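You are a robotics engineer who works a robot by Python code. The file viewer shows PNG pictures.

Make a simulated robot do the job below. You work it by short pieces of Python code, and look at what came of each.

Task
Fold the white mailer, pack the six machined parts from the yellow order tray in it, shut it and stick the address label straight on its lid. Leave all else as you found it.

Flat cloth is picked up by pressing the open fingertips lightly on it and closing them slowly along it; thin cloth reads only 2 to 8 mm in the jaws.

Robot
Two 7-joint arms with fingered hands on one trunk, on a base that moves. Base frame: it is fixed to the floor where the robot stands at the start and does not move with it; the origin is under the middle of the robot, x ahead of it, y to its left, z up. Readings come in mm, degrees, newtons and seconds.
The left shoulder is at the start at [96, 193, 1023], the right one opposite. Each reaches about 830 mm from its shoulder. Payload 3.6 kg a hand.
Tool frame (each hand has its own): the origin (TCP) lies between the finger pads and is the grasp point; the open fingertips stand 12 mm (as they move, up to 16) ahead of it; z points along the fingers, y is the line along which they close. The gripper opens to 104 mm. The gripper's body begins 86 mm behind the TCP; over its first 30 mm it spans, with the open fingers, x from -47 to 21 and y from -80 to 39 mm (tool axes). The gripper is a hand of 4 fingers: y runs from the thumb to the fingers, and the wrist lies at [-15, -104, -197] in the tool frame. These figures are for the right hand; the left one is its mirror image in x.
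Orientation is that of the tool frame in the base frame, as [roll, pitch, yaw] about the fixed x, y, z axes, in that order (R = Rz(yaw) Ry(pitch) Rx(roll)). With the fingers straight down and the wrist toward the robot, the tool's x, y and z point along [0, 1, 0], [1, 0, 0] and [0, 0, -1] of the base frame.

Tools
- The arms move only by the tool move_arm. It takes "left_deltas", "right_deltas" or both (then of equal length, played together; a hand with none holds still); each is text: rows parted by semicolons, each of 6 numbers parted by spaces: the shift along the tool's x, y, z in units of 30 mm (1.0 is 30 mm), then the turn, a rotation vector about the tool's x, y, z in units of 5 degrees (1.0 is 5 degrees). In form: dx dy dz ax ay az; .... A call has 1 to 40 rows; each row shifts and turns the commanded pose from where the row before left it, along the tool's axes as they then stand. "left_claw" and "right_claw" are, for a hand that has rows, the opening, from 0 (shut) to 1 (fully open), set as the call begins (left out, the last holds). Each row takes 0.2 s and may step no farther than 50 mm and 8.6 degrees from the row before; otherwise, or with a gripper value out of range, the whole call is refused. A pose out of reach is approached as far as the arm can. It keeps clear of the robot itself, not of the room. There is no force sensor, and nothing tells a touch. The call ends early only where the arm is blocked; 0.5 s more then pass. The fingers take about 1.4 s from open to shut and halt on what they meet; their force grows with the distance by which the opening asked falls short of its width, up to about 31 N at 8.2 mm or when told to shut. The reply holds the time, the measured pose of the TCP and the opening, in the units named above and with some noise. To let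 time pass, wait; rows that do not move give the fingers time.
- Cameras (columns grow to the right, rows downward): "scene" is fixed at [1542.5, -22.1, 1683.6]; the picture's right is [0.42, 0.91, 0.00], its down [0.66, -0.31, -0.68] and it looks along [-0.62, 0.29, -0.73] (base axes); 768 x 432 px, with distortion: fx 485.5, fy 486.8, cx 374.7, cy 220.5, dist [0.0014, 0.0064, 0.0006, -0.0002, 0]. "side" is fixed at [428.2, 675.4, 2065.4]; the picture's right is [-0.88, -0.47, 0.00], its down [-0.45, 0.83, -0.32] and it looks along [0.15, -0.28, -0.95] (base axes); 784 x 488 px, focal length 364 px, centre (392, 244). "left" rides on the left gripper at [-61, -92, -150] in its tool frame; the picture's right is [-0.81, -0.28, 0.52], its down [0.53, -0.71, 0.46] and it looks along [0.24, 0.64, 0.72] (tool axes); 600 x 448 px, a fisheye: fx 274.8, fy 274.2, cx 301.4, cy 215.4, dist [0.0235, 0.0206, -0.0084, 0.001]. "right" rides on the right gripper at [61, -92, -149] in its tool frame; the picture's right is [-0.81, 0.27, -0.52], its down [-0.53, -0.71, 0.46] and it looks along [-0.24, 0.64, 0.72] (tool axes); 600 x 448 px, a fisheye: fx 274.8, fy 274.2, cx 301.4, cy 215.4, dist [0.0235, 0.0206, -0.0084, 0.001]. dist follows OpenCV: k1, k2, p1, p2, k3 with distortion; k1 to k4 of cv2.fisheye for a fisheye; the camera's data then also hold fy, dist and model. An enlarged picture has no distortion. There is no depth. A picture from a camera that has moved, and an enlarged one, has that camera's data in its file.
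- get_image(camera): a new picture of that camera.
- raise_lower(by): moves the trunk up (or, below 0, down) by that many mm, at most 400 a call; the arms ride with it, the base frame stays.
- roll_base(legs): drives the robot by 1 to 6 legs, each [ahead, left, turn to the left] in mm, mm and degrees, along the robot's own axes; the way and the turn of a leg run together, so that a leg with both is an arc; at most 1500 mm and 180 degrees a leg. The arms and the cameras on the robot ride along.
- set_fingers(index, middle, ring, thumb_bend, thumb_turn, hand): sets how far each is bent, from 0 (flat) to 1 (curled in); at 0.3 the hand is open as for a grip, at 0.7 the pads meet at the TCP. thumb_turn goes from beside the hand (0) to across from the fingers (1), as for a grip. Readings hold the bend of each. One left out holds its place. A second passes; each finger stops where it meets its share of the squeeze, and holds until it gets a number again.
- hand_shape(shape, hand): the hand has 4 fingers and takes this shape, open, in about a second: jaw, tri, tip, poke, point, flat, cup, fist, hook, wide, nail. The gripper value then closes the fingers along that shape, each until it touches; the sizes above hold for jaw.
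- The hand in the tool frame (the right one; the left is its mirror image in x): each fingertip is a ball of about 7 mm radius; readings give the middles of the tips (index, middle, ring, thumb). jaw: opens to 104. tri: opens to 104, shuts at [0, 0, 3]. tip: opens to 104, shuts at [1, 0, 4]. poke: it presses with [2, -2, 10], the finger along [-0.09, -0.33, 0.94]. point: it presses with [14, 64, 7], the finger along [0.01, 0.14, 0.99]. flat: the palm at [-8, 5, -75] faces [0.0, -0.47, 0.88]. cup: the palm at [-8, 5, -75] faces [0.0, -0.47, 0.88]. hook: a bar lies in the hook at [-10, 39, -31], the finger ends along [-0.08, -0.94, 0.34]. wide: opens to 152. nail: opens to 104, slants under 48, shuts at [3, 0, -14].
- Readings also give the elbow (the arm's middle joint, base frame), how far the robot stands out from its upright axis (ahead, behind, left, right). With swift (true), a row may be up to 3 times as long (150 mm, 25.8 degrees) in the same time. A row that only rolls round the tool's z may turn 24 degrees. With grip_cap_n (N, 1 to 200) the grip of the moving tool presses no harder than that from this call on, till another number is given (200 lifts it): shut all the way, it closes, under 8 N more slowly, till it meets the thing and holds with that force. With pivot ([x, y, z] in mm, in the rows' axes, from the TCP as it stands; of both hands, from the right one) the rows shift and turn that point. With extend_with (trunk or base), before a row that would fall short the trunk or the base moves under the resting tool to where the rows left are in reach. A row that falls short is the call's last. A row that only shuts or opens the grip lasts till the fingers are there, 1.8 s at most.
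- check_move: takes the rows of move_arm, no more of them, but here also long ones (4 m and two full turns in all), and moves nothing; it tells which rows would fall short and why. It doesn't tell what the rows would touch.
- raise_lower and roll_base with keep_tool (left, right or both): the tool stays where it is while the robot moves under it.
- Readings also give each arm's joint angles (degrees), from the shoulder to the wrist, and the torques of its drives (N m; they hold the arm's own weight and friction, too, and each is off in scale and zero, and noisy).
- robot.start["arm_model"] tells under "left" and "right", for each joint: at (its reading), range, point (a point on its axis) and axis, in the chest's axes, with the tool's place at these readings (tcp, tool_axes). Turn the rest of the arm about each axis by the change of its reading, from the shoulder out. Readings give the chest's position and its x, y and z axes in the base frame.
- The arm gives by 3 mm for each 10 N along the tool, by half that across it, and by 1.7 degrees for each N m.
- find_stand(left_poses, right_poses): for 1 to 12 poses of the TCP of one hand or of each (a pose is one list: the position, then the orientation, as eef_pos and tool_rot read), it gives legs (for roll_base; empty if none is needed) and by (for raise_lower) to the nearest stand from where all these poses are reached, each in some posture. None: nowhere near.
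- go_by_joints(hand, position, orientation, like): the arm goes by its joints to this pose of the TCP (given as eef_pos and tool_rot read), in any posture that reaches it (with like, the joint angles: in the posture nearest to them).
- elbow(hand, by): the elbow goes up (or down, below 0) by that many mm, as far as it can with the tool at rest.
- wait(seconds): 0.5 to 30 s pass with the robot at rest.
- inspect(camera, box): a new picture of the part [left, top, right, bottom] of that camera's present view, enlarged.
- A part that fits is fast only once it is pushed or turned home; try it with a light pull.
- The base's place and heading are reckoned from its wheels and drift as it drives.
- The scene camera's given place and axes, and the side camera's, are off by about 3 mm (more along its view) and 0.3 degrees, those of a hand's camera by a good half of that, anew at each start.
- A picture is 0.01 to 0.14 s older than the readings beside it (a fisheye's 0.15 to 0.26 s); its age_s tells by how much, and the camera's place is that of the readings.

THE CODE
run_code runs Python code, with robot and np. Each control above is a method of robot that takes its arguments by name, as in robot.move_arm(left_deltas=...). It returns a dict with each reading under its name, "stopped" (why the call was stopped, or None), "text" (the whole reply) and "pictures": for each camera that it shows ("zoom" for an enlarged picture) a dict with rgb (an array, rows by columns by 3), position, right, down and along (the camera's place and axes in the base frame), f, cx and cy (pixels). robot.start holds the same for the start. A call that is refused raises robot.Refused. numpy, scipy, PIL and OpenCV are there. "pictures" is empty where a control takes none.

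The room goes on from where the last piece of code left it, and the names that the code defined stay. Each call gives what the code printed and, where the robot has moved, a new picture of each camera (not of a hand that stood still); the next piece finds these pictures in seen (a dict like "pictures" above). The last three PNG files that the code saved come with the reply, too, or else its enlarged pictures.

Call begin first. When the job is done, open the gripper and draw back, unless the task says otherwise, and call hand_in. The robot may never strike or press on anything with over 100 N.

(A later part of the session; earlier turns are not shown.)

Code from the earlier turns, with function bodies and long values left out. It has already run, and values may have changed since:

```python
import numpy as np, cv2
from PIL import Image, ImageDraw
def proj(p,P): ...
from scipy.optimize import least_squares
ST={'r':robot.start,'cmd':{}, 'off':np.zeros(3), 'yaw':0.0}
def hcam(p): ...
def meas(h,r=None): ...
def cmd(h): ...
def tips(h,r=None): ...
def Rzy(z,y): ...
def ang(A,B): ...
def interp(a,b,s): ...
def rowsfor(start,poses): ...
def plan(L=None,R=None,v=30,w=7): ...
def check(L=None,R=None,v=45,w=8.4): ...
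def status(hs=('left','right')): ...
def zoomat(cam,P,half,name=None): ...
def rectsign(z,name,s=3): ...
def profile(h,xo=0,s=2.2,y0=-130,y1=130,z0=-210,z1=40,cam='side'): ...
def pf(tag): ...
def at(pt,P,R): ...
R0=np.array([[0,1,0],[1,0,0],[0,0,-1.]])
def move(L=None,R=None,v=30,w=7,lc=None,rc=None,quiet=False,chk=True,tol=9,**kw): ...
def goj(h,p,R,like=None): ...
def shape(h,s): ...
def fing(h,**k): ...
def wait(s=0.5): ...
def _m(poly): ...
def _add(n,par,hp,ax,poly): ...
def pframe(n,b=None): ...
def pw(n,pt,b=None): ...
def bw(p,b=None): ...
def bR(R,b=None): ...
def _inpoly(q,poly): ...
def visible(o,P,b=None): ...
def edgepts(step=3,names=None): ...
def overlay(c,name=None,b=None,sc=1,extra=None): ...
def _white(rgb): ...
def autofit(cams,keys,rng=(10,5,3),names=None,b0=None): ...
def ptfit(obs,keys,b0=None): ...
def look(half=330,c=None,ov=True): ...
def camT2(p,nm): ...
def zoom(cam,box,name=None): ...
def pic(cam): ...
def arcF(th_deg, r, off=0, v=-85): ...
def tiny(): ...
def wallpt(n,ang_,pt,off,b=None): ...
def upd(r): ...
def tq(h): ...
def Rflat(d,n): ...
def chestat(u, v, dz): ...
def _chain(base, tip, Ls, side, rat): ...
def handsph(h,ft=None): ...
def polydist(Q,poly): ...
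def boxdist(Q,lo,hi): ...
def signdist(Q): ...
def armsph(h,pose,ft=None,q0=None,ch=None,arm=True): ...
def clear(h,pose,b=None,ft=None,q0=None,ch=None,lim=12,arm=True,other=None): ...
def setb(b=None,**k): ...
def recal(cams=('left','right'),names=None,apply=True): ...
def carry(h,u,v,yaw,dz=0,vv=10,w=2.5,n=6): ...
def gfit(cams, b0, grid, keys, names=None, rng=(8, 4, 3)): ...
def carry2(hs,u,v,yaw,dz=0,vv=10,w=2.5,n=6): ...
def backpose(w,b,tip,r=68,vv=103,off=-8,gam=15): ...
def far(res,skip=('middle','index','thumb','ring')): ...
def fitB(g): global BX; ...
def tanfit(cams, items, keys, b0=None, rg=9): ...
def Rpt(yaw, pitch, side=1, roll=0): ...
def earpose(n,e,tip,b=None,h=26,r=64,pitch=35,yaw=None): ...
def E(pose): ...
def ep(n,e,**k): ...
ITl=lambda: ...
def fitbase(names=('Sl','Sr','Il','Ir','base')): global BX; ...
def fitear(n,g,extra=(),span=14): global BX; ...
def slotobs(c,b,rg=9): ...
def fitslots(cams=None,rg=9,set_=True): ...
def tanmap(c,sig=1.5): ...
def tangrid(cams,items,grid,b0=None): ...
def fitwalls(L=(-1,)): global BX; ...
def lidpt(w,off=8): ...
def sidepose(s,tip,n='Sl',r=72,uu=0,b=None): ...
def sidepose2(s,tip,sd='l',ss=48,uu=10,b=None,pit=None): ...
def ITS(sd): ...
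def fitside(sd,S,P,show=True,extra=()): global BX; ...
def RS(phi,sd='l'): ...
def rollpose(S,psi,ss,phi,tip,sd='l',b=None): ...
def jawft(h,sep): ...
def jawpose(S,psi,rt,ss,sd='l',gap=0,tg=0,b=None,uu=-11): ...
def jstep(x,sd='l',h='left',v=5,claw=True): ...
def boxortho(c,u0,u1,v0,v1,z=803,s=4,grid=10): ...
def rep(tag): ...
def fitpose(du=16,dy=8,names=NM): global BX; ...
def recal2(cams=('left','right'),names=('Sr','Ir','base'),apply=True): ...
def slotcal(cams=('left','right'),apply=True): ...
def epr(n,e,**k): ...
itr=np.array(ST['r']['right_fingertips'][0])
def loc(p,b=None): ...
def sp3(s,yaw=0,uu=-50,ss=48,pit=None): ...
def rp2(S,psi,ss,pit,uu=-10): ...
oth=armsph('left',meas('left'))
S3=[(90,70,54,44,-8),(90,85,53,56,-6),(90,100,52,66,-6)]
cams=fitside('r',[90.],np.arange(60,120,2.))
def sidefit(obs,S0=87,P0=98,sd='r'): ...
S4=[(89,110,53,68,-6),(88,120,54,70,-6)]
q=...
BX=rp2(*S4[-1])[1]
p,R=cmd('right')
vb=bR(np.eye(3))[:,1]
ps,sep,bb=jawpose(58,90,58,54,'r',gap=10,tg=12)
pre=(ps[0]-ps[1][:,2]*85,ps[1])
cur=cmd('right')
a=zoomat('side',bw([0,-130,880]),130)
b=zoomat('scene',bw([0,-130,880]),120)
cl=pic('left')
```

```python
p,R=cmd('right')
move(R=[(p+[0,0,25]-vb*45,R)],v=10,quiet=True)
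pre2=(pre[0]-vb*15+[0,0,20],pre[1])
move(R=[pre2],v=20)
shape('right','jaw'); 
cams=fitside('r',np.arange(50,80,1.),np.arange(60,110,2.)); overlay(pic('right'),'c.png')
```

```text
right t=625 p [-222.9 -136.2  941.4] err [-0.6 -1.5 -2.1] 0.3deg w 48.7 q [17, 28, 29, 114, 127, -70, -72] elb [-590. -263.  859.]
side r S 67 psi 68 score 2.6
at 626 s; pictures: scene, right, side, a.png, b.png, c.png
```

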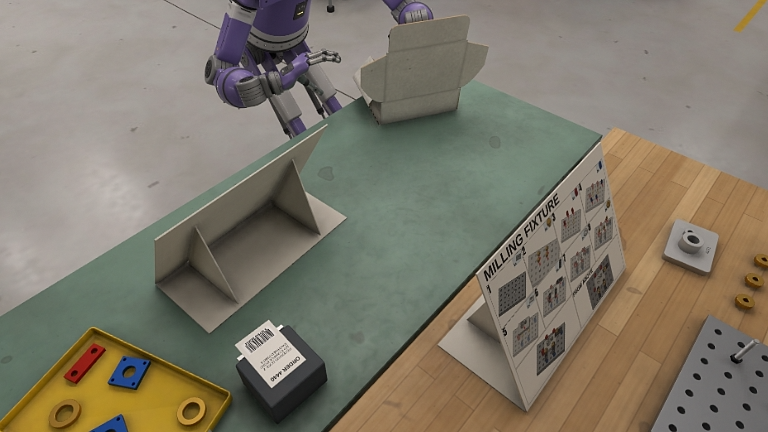

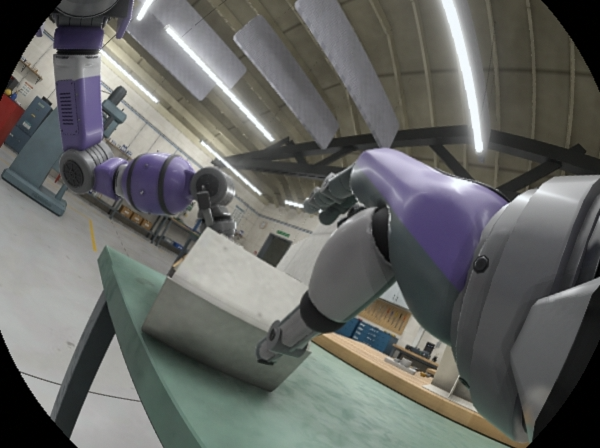

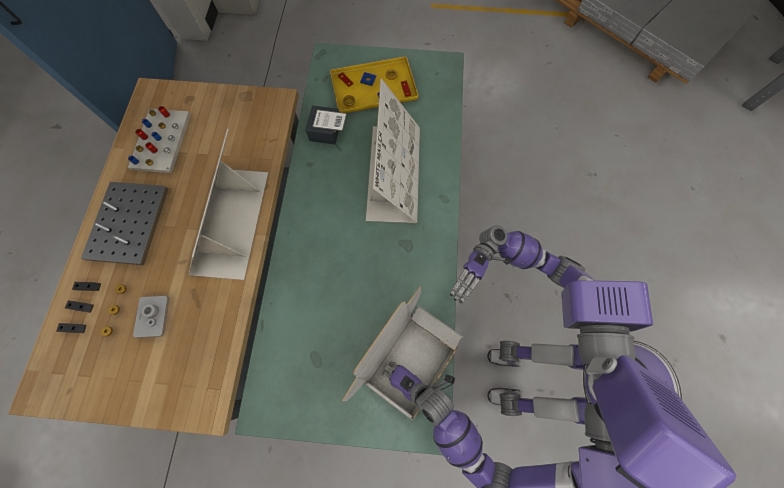

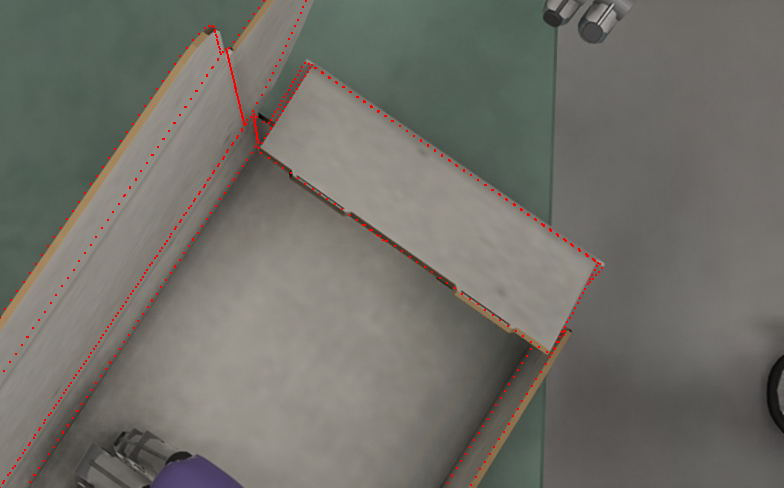

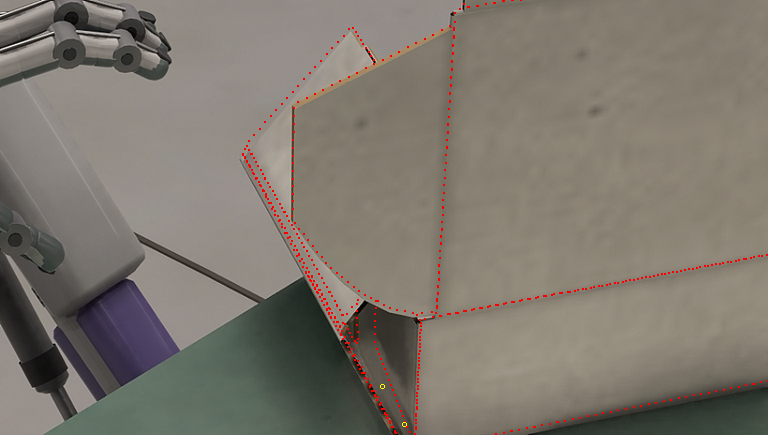

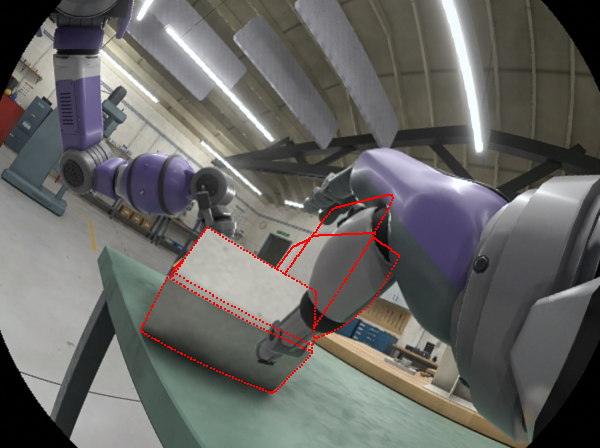

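```python
BX.update(Sr=66.)
SEQ=[(66,68,52,54,7,9),(66,70,52,54,2,5),(74,80,55,54,2,3),(82,88,57,54,2,1),(89,94,58,54,2,0),(90,108,56,54,0,0),(90,124,52,54,0,0),(90,135,48,54,0,0),(90,146,43,54,0,0),(90,157,37,54,0,0),(90,166,33,54,0,0)]
q=None
for x in SEQ[:6]:
    S,psi,rt,ss,gap,tg=x; ps,sep,bb=jawpose(S,psi,rt,ss,'r',gap=gap,tg=tg)
    r,q,er=clear('right',ps,b=bb,ft=jawft('right',sep),q0=q,other=oth,lim=10); print(x[:2],'sep %.0f'%sep,loc(ps[0]),r,q.round(),round(er,1))
S,psi,rt,ss,gap,tg=SEQ[0]; ps,sep,bb=jawpose(S,psi,rt,ss,'r',gap=gap,tg=tg)
move(R=[(ps[0]-ps[1][:,2]*60,ps[1])],v=15,rc=1.0,quiet=True)
move(R=[ps],v=7)
print(ST['r']['right_fingertips'])
a=zoomat('side',bw([0,-130,880]),130); overlay(a,'a.png',extra=tips('right')); b=zoomat('scene',bw([0,-130,880]),120); overlay(b,'b.png',extra=tips('right'))
```

```text
(66, 68) sep 96 [ -11.  -154.4  890.2] {'indextip-Ir': 9, 'middletip-Ir': 8} [ 25.  15.  15. 104. 121. -68. -84.] 0.0
(66, 70) sep 91 [ -11.  -149.8  888.9] {'thumbtip-Sr': 6, 'indextip-Ir': 4, 'middletip-Ir': 3, 'ringtip-Ir': 6} [ 25.  16.  14. 105. 119. -66. -83.] 0.0
(74, 80) sep 85 [ -11.  -133.3  889.8] {'thumbtip-Sr': 4, 'indextip-Ir': 3, 'middletip-Ir': 3, 'ringtip-Ir': 6} [ 27.  23.   9. 114. 103. -60. -65.] 0.0
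(82, 88) sep 80 [ -11.  -118.1  887.6] {'thumb-Sr': 9, 'thumbtip-Sr': 2, 'thumb-Tr': 9, 'indextip-Ir': 3, 'middletip-Ir': 2, 'ringtip-Ir': 6} [ 34.  28.   3. 119.  86. -62. -46.] 0.0
(89, 94) sep 77 [ -11.  -106.3  883.5] {'thumbtip-Fr': 5, 'thumb-Sr': 7, 'thumbtip-Sr': 1, 'thumb-Tr': 7, 'thumbtip-Tr': 10, 'indextip-Ir': 3, 'middletip-Ir': 2, 'ringtip-Ir': 6} [ 42.  30.  -4. 120.  74. -68. -33.] 0.0
(90, 108) sep 72 [ -11.  -104.1  874.5] {'thumb-Fr': 9, 'thumbtip-Fr': 4, 'thumb-Sr': 4, 'thumbtip-Sr': 1, 'thumb-Tr': 4, 'thumbtip-Tr': 10, 'indextip-Ir': 1, 'middletip-Ir': 0, 'ringtip-Ir': 4} [ 49.  31. -11. 120.  67. -77. -24.] 0.0
right t=629 p [-174.7  -52.1  889.7] err [-0.1 -0.4 -0.5] 0.2deg w 101.5 q [25, 15, 16, 104, 121, -68, -84] elb [-552. -192.  823.]
[[6.6, 58.1, 3.6], [-11.0, 58.9, 3.9], [-27.3, 60.5, -0.9], [0.1, -58.5, 2.5]]
at 629 s; pictures: scene, right, side, a.png, b.png
```

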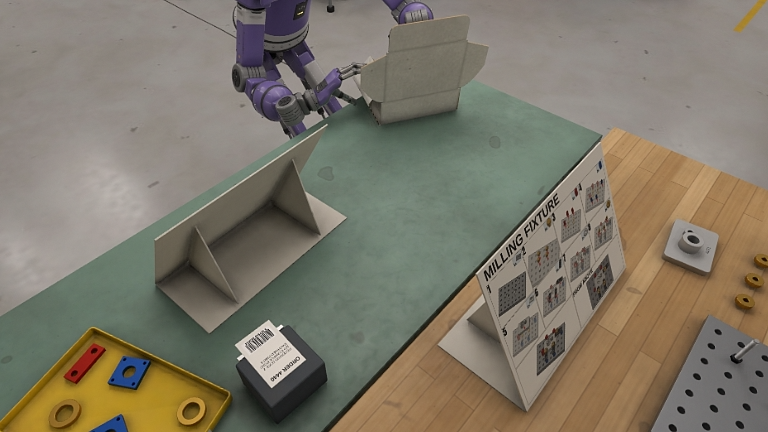

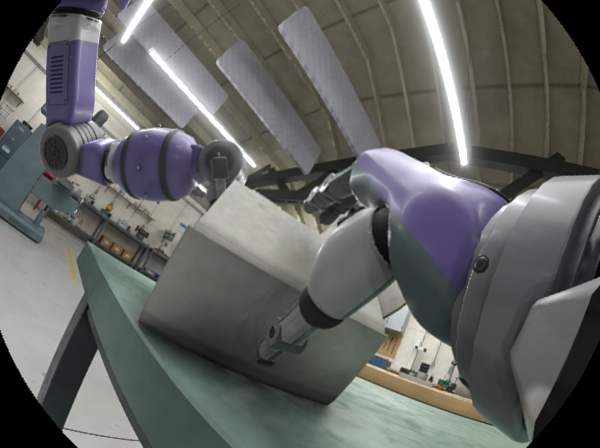

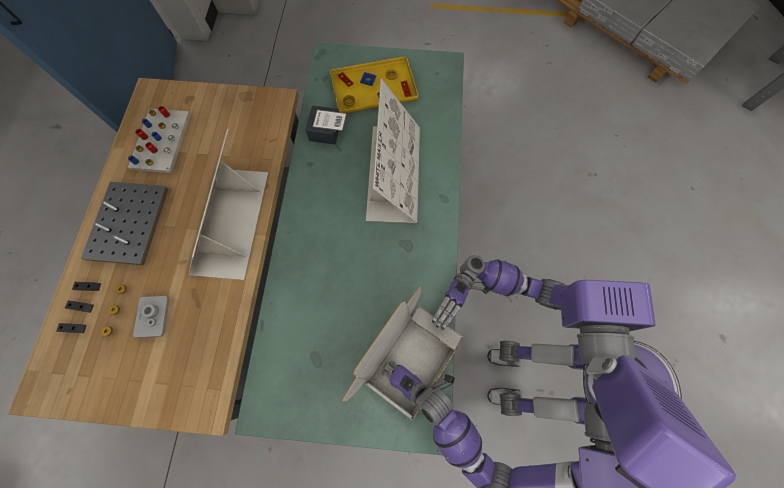

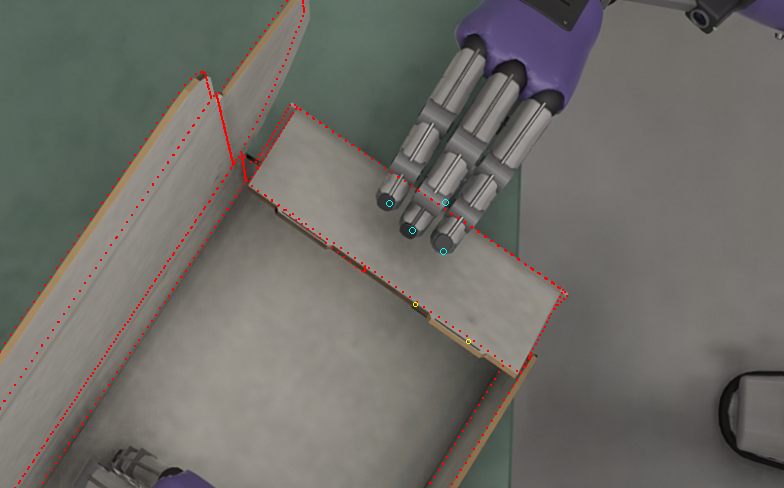

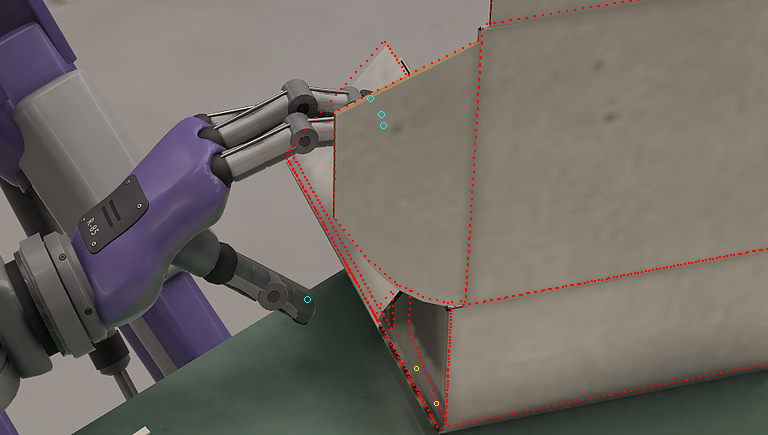

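```python
for x in SEQ[1:7]: jstep(x,'r','right')
BX=jawpose(*SEQ[6][:4],'r')[2]
a=zoomat('side',bw([0,-110,880]),120); overlay(a,'a.png',extra=tips('right')); b=zoomat('scene',bw([0,-130,880]),120); overlay(b,'b.png',extra=tips('right')); overlay(pic('left'),'c.png')
```

```text
66 70 sep 91 err [ 0.3 -1.2 -0. ] tips y [ 44.8  47.   47.3 -44.2] thumb x 0.3 [0.8 0.2 0.1]
74 80 sep 85 err [-1.1  0.3 -0.3] tips y [ 42.3  43.2  44.7 -43.6] thumb x 0.8 [0.8 0.4 0.1]
82 88 sep 80 err [ 0.4 -0.8 -0.3] tips y [ 40.5  40.1  40.5 -41.9] thumb x -0.1 [0.7 0.7 0.1]
89 94 sep 77 err [ 0.7  0.7 -0.1] tips y [ 40.5  38.6  38.9 -40.6] thumb x 0.3 [0.4 0.9 0.1]
90 108 sep 72 err [-0.7  0.5 -0.8] tips y [ 36.4  36.1  35.9 -37.8] thumb x -0.8 [0.3 0.8 0.1]
90 124 sep 65 err [-1.2 -1.4 -0.6] tips y [ 32.9  33.3  32.9 -33.8] thumb x -0.4 [0.  0.3 0.1]
at 636 s; pictures: scene, right, side, a.png, b.png, c.png
```

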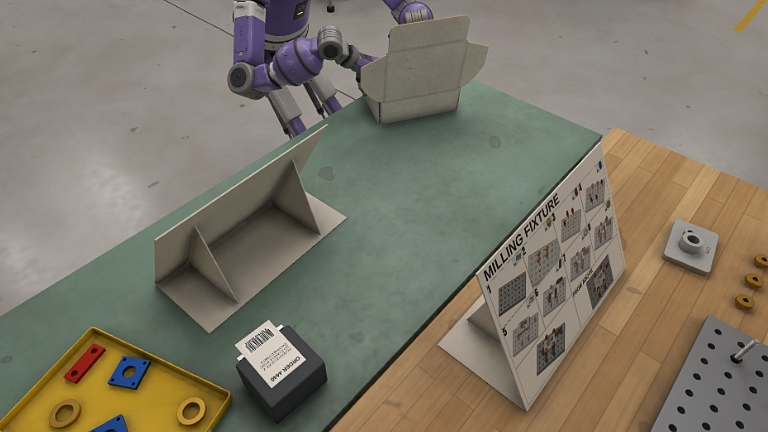

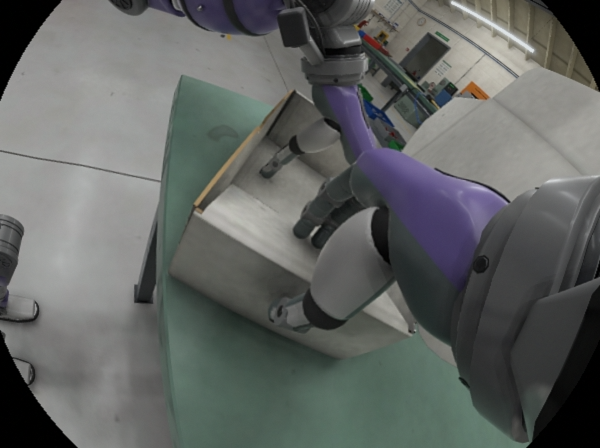

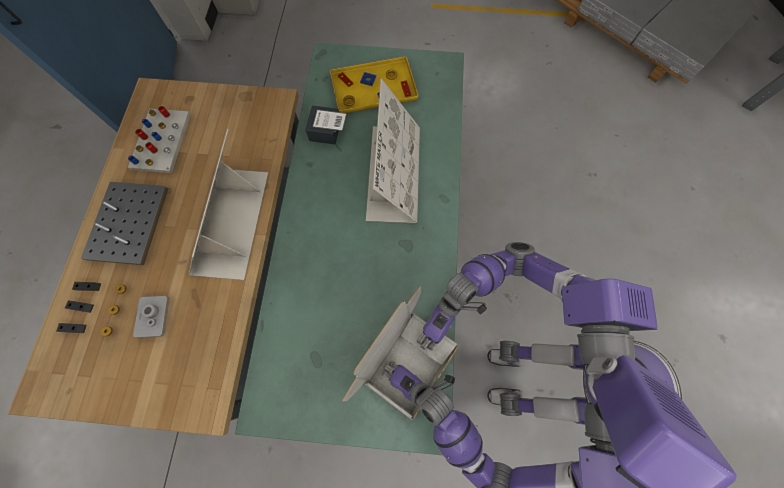

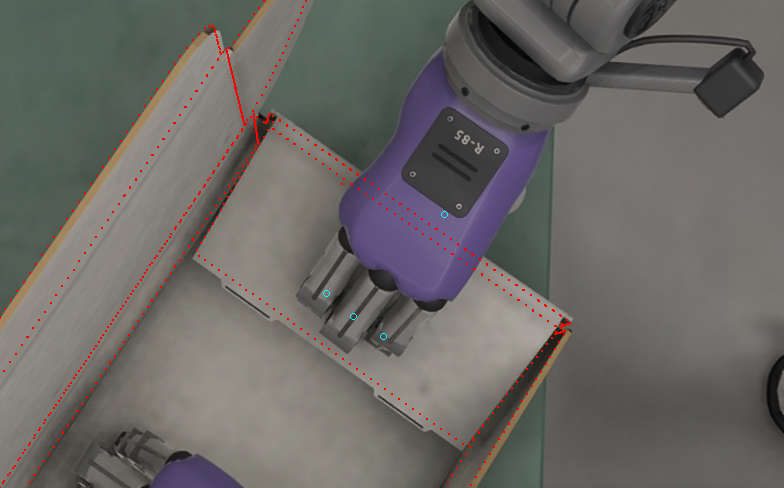

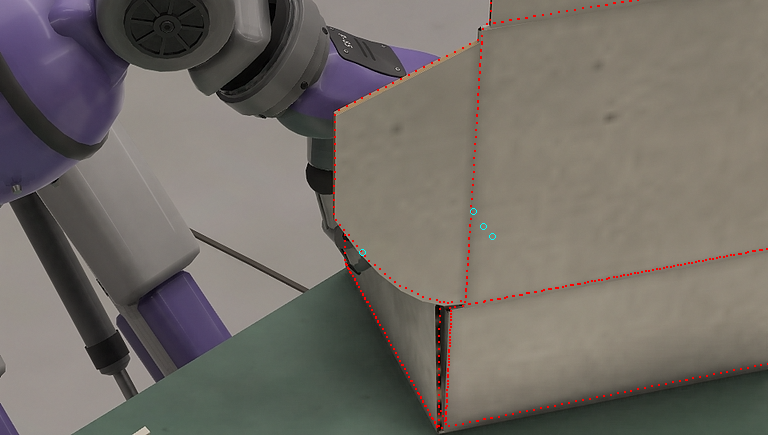

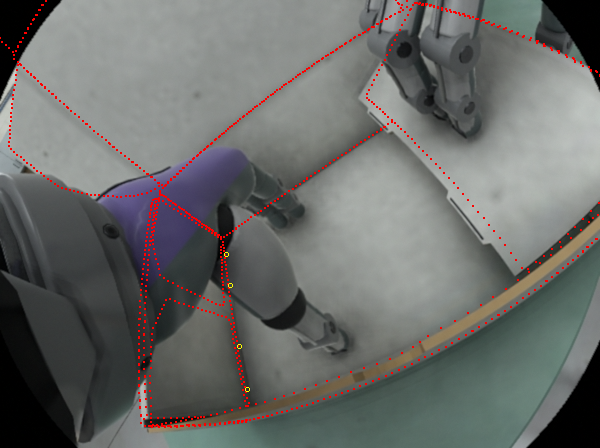

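```python
for x in SEQ[7:]: jstep(x,'r','right')
BX=jawpose(*SEQ[-1][:4],'r')[2]
a=zoomat('side',bw([0,-110,880]),120); Image.fromarray(a['rgb']).save('a.png'); b=zoomat('left',bw([0,-121,820]),110,'b.png'); print(ST['r']['right_grip_width'])
```

```text
90 135 sep 60 err [-1.1  0.2  0.2] tips y [ 30.4  31.3  28.5 -29.9] thumb x 0.3 [0.1 0.2 0.1]
90 146 sep 53 err [ 0.6 -1.8 -0.2] tips y [ 24.9  25.6  24.6 -22.2] thumb x 0.0 [0.2 0.3 0. ]
90 157 sep 45 err [ 0.2 -0.6 -0.3] tips y [ 20.1  21.1  21.7 -17.6] thumb x 0.0 [0.2 0.9 0.1]
90 166 sep 37 err [-0.1 -0.5  3.1] tips y [ 17.7  18.4  19.5 -13.9] thumb x 0.8 [-0.  -0.1  0.1]
25.6
at 640 s; pictures: scene, right, side, a.png, b.png
```

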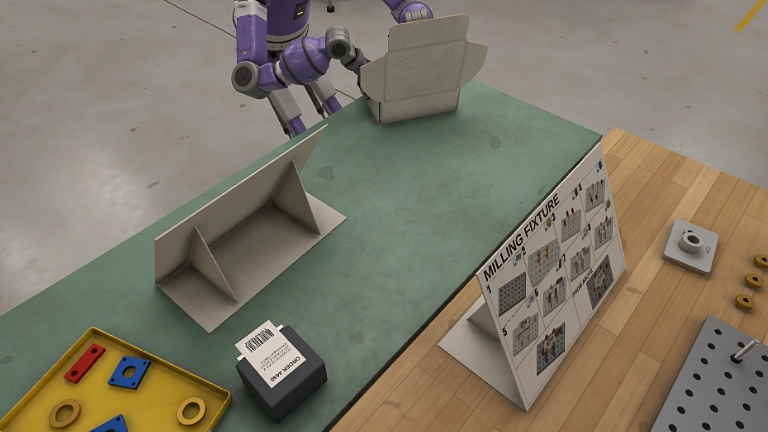

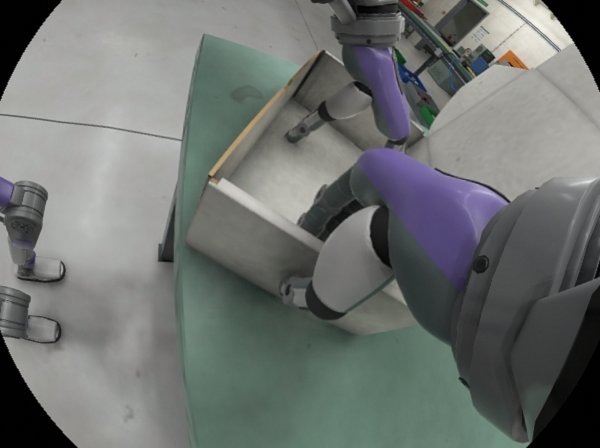

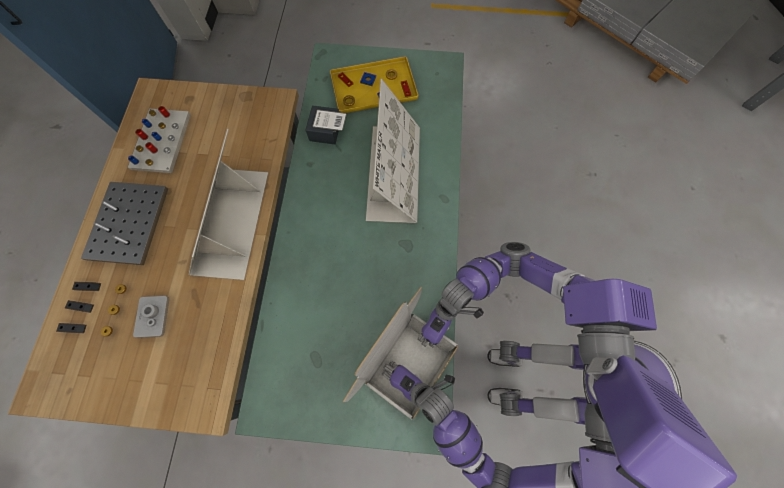

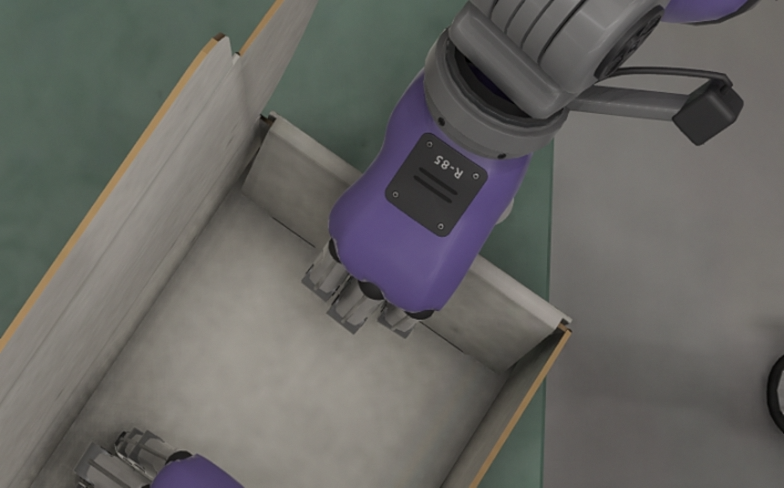

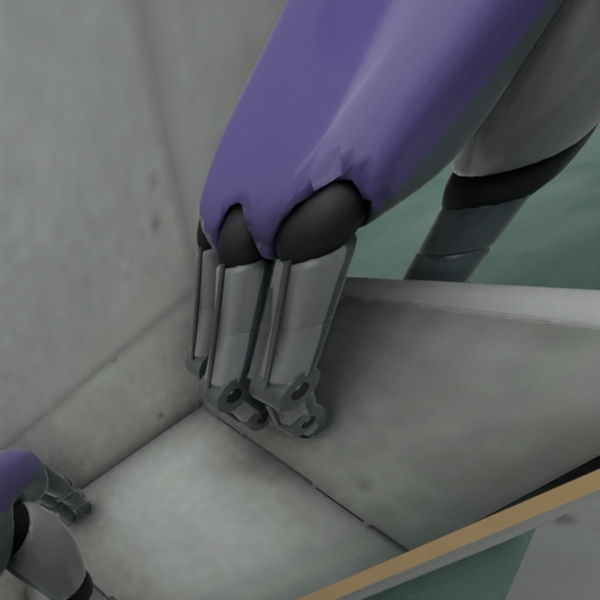

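```python
ps,sep,bb=jawpose(90,174,33,51,'r')
move(R=[(ps[0]+[0,0,3],ps[1])],v=3,w=3,rc=0.1,quiet=True,tol=12); print(ST['r']['right_grip_width'],meas('right')[0]-cmd('right')[0])
ps,sep,bb=jawpose(90,180,33,50,'r')
for dz in (3,5,7):
    move(R=[(ps[0]+[0,0,dz],ps[1])]*3,v=3,w=3,rc=0.0,quiet=True,tol=12); wait(0.6)
    print(dz,ST['r']['right_grip_width'],meas('right')[0]-cmd('right')[0],ST['r']['right_fingertips'])
a=zoomat('side',bw([0,-110,880]),120); Image.fromarray(a['rgb']).save('a.png'); b=zoomat('left',bw([0,-121,820]),110,'b.png')
```

```text
21.8 [1.  1.4 1.7]
3 20.2 [1.2 3.1 2.2] [[3.5, 17.1, 3.1], [-11.4, 18.6, 3.4], [-27.1, 16.5, -1.3], [-0.1, -12.0, 1.3]]
5 18.2 [ 0.9  3.  -1.8] [[4.6, 15.5, 2.8], [-11.4, 14.7, 2.2], [-27.7, 14.7, -1.9], [-0.3, -9.5, 0.7]]
7 9.8 [-0.6  1.6 -0.8] [[6.5, 9.8, 2.7], [-11.7, 11.5, 1.8], [-27.1, 11.2, -1.4], [-0.4, -7.6, 1.9]]
at 646 s; pictures: scene, right, side, a.png, b.png
```

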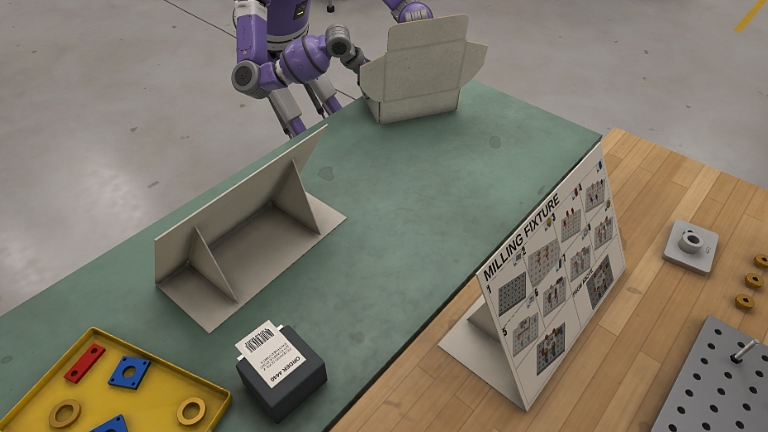

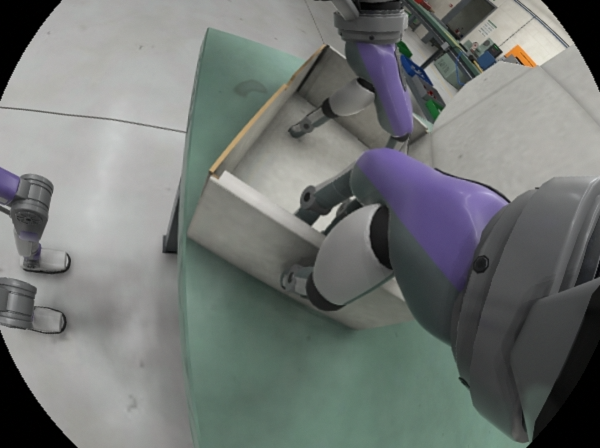

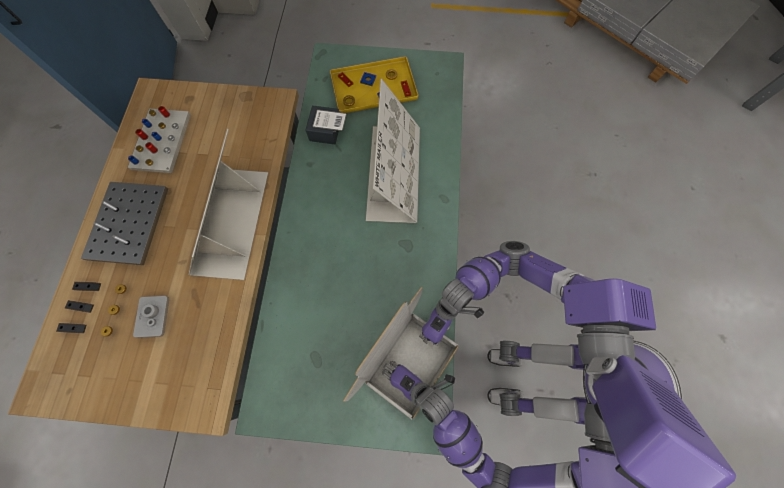

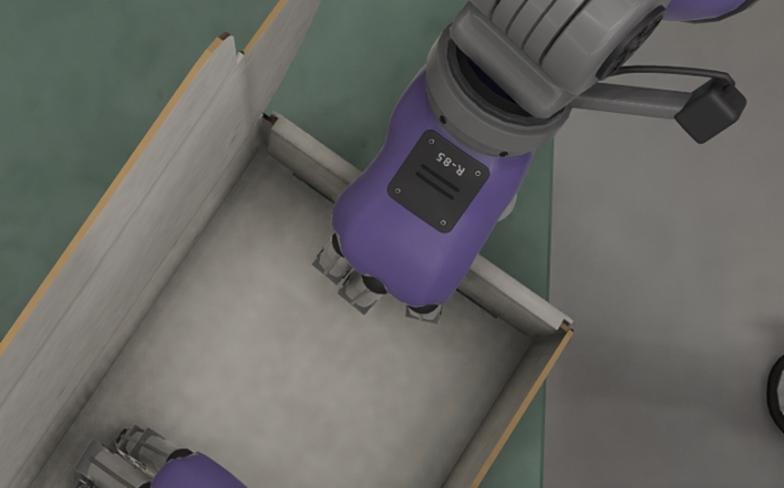

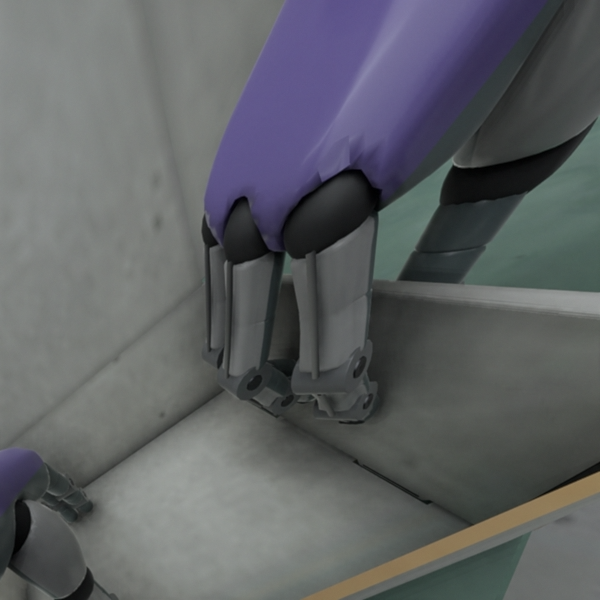

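```python
move(R=[(ps[0]+[0,0,5],ps[1])]*3,v=3,quiet=True,tol=12); print(ST['r']['right_grip_width'],meas('right')[0]-cmd('right')[0])
move(R=[(ps[0]+[0,0,5],ps[1])]*5,rc=0.22,quiet=True,tol=12); wait(0.5)
move(R=[(ps[0]+[0,0,5],ps[1])]*4,rc=0.4,quiet=True,tol=12); wait(0.5)
a=zoomat('side',bw([0,-110,880]),120); Image.fromarray(a['rgb']).save('a.png'); b=zoomat('left',bw([0,-121,820]),110,'b.png')
```

```text
8.1 [-0.3  0.2  0.2]
at 651 s; pictures: scene, right, side, a.png, b.png
```

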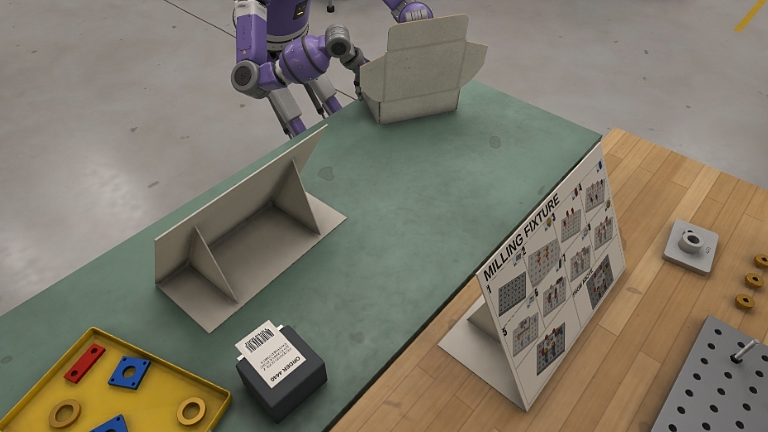

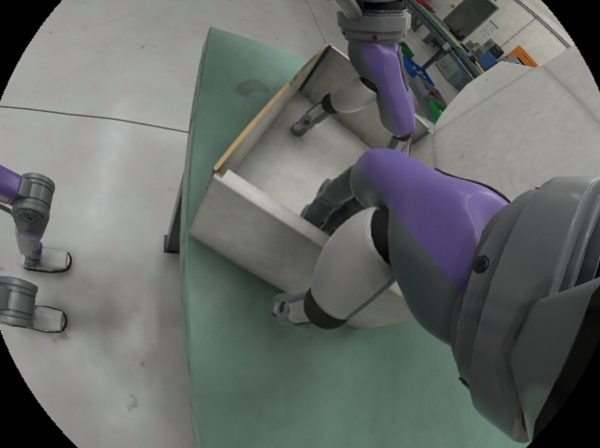

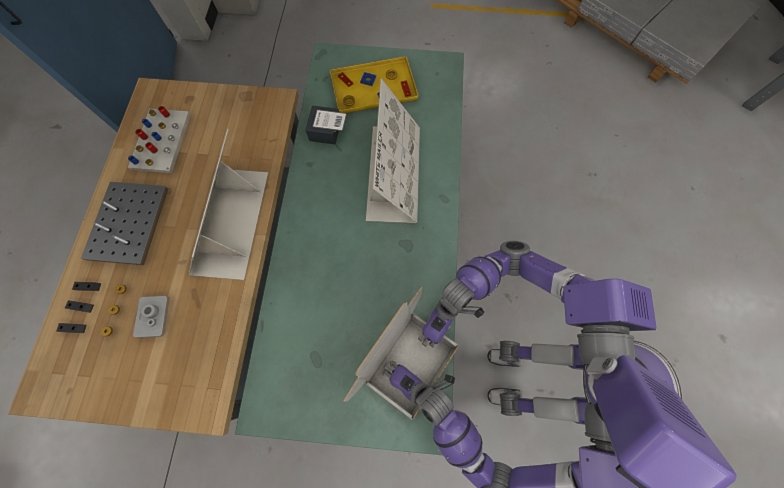

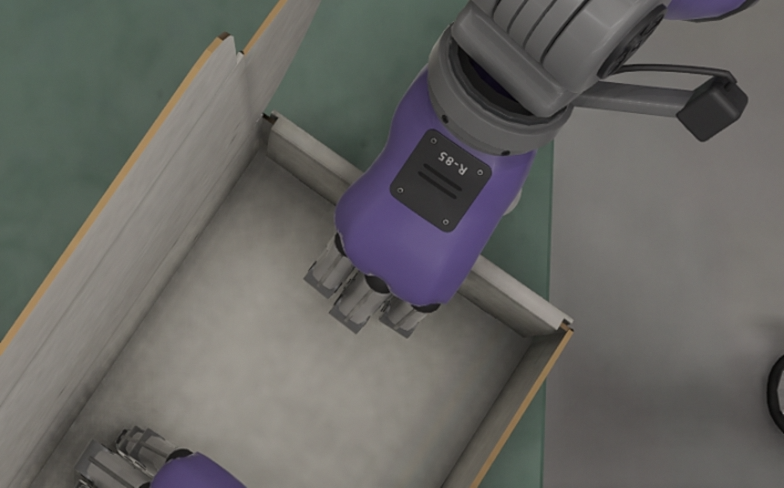

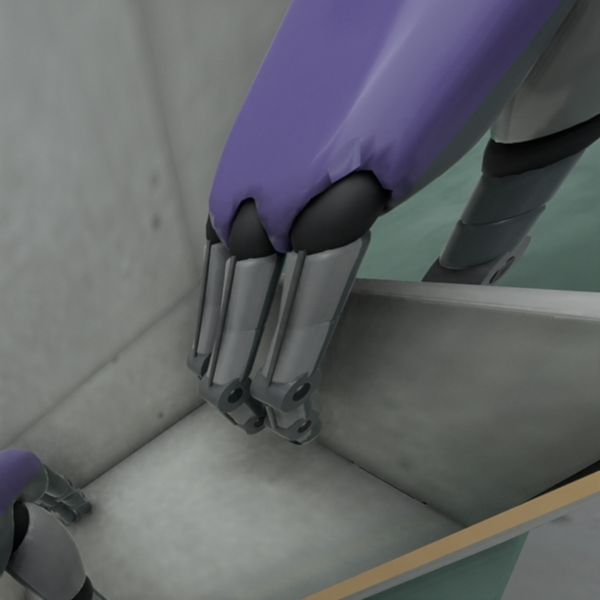

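```python
BX.update(Sr=90.,Tr=90.,Ir=90.,Br=90.,Fr=90.,Bl=90.)
a,b=fitwalls(L=np.arange(-4,3,1.))
def wallgrip(sd,b=None,dz=5,uu=-11):
    ps=jawpose(90,180,33,50,sd,b=b,uu=uu)[0]; return (ps[0]+[0,0,dz],ps[1])
TB=setb(u=-105,v=30,yaw=0)
ql=qr=None
for s in (0,.5,1):
    b_=setb(u=BX['u']+(TB['u']-BX['u'])*s,v=BX['v']+(TB['v']-BX['v'])*s,yaw=BX['yaw']*(1-s))
    r,ql,e=clear('left',wallgrip('l',b_),b=b_,ft=jawft('left',55),q0=ql); print(s,'L',r,ql.round(),round(e,1))
    r,qr,e=clear('right',wallgrip('r',b_),b=b_,ft=jawft('right',55),q0=qr); print(s,'R',r,qr.round(),round(e,1))
overlay(a,'a.png'); overlay(b,'b.png')
```

```text
{'F': 89.5, 'B': 85.5, 'L': -0.1}
0 L {} [  97.    9.  -34.   41.   69. -107.  -98.] 0.1
0 R {} [ 62.  37. -28. 117.  62. -87. -13.] 0.0
0.5 L {} [  83.   14.  -28.   71.   68. -106.  -72.] 0.0
0.5 R {} [ 66.  39. -26. 105.  74. -90. -36.] 0.0
1 L {} [  72.   15.  -24.   92.   63. -103.  -50.] 0.0
1 R {} [ 73.  37. -27.  91.  81. -97. -57.] 0.0
at 651 s; pictures: a.png, b.png
```

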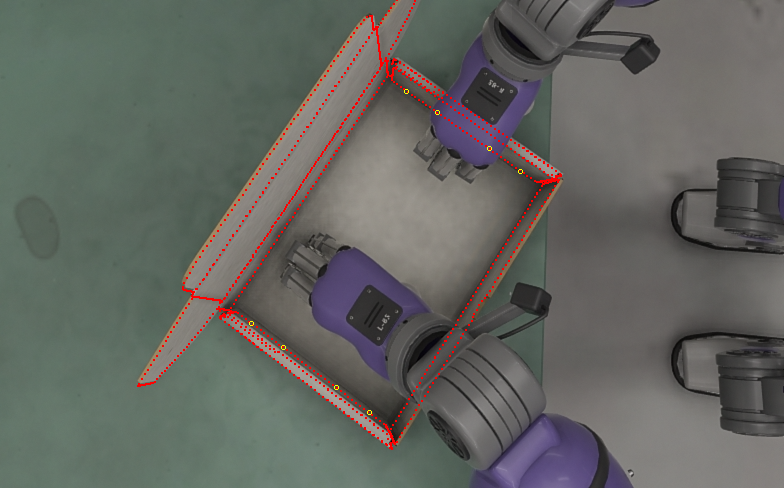

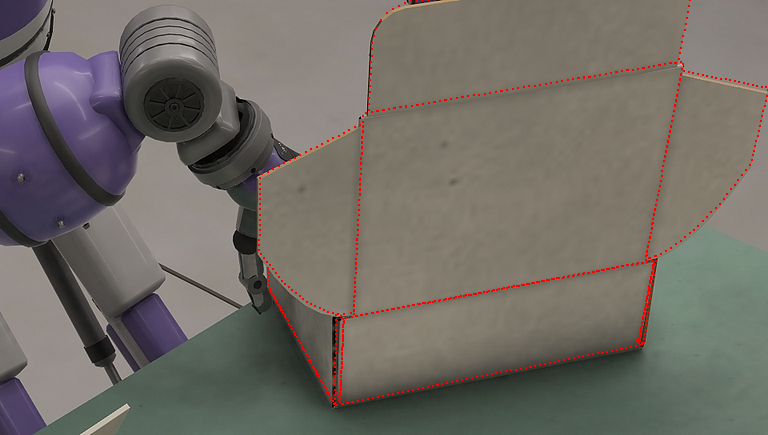

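```python
move(L=[(bw([-4,45,830]),bR(R0))],v=6,quiet=True)
move(L=[(bw([-10,45,925]),bR(R0))],v=20,quiet=True)
g=wallgrip('l'); up=(g[0]+[0,0,80],g[1])
cur=cmd('left'); q=None; oth=armsph('right',meas('right'))
for s in (.25,.5,.75,1): 
    r,q,e=clear('left',interp(cur,up,s),ft=jawft('left',60),q0=q,other=oth,lim=20); print(r,q.round(),round(e,1))
move(L=[up],v=20,lc=0.4)
move(L=[g],v=12)
a=zoomat('side',bw([0,0,860]),220); overlay(a,'a.png',extra=np.vstack([tips('left'),tips('right')]))
```

```text
{} [ 84.  22. -35.  98.  57. -90.  -5.] 0.0
{} [ 88.  21. -34.  85.  70. -94. -33.] 0.0
{} [  95.   17.  -35.   67.   78. -102.  -61.] 0.0
{} [ 104.   12.  -39.   46.   79. -112.  -90.] 0.0
left t=657 p [-35.7 191.4 925.1] err [-0.   1.5 -0.2] 0.6deg w 42.1 q [106, 12, -42, 44, 82, -110, -90] elb [-249.  332. 1064.]
left t=660 p [-36.2 190.9 845.1] err [-0.5  1.  -0.2] 0.4deg w 42.1 q [99, 12, -44, 41, 79, -104, -97] elb [-259.  328. 1029.]
at 660 s; pictures: scene, left, side, a.png
```

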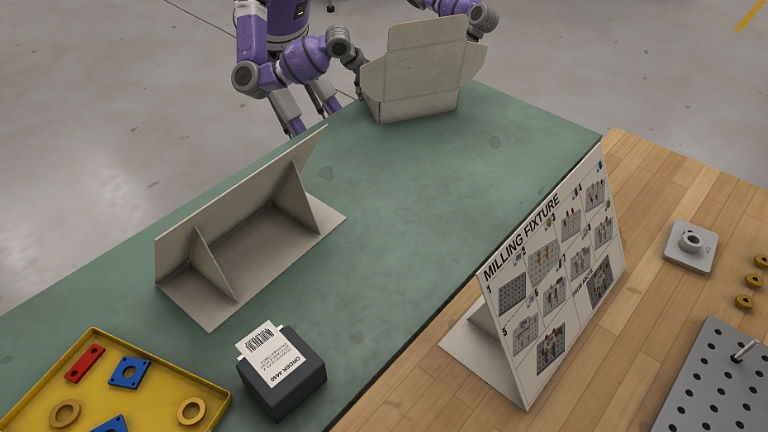

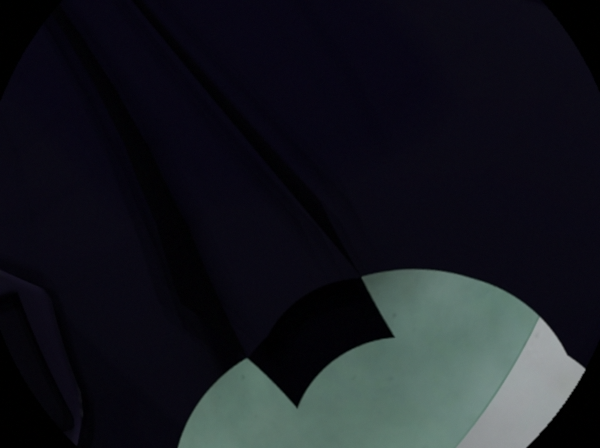

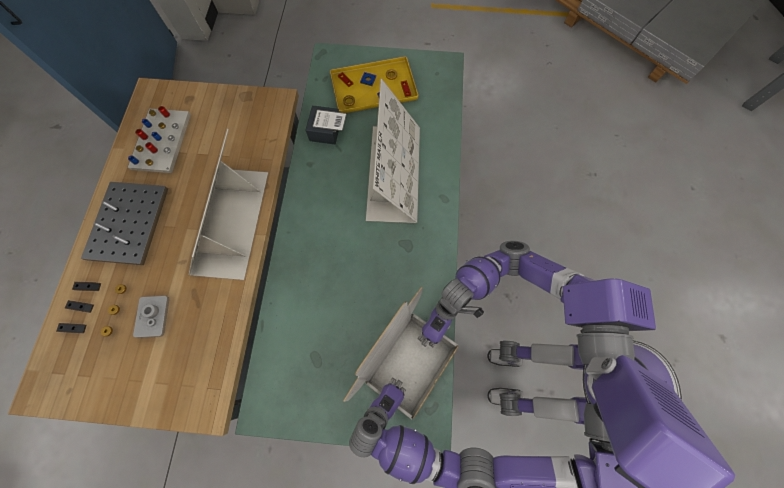

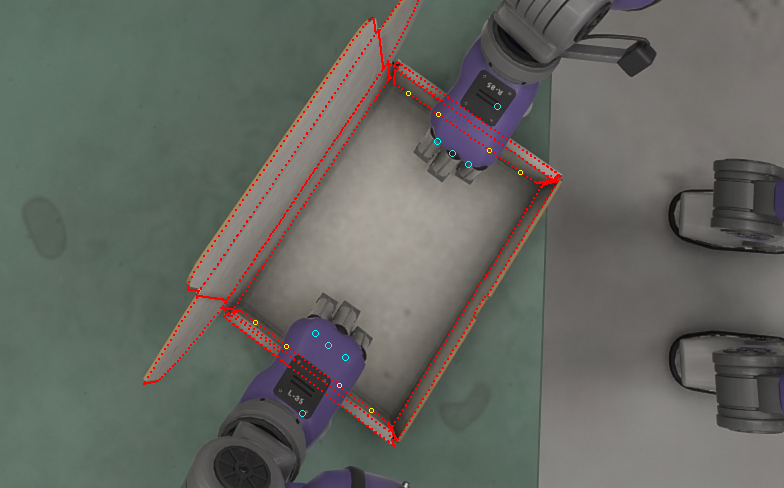

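```python
print(tq('left'))
move(L=[cmd('left')]*6,R=[cmd('right')]*6,lc=0.0,rc=0.0,grip_cap_n=18,quiet=True); wait(0.6)
status(); print(ST['r']['left_fingertips'],ST['r']['right_fingertips'])
carry2(('left','right'),-105,30,0,dz=5,vv=10,w=2.5)
a=zoomat('side',bw([0,0,860]),220); overlay(a,'a.png',extra=np.vstack([tips('left'),tips('right')]))
```

```text
[19.9  0.2  3.5  3.   0.5 -0.1 -0. ]
left t=664 p [-36.4 190.5 845.1] err [-0.7  0.6 -0.2] 0.4deg w 6.4 q [99, 12, -44, 41, 79, -104, -97] elb [-258.  326. 1032.]
right t=664 p [-159.3  -24.8  843.3] err [ 0.3  0.8 -2. ] 0.3deg w 2.6 q [62, 37, -28, 117, 62, -86, -14] elb [-397. -280.  919.]
[[-6.0, 10.2, 3.5], [10.2, 9.8, 4.1], [27.0, 10.8, -0.8], [-0.4, -8.6, 2.5]] [[7.5, 7.0, 4.0], [-11.6, 7.5, 3.4], [-27.9, 8.9, -1.4], [0.7, -11.9, 3.3]]
left t=666 p [-113.5  155.1  850. ] err [ 2.5  0.8 -0.3] 0.5deg w 6.4 q [79, 26, -39, 92, 75, -91, -45] elb [-325.  403.  945.]
right t=666 p [-116.2  -93.7  850.6] err [-0.2  0.6  0.3] 0.3deg w 3.0 q [74, 38, -28, 91, 82, -96, -57] elb [-356. -284.  957.]
at 666 s; pictures: scene, right, left, side, a.png
```

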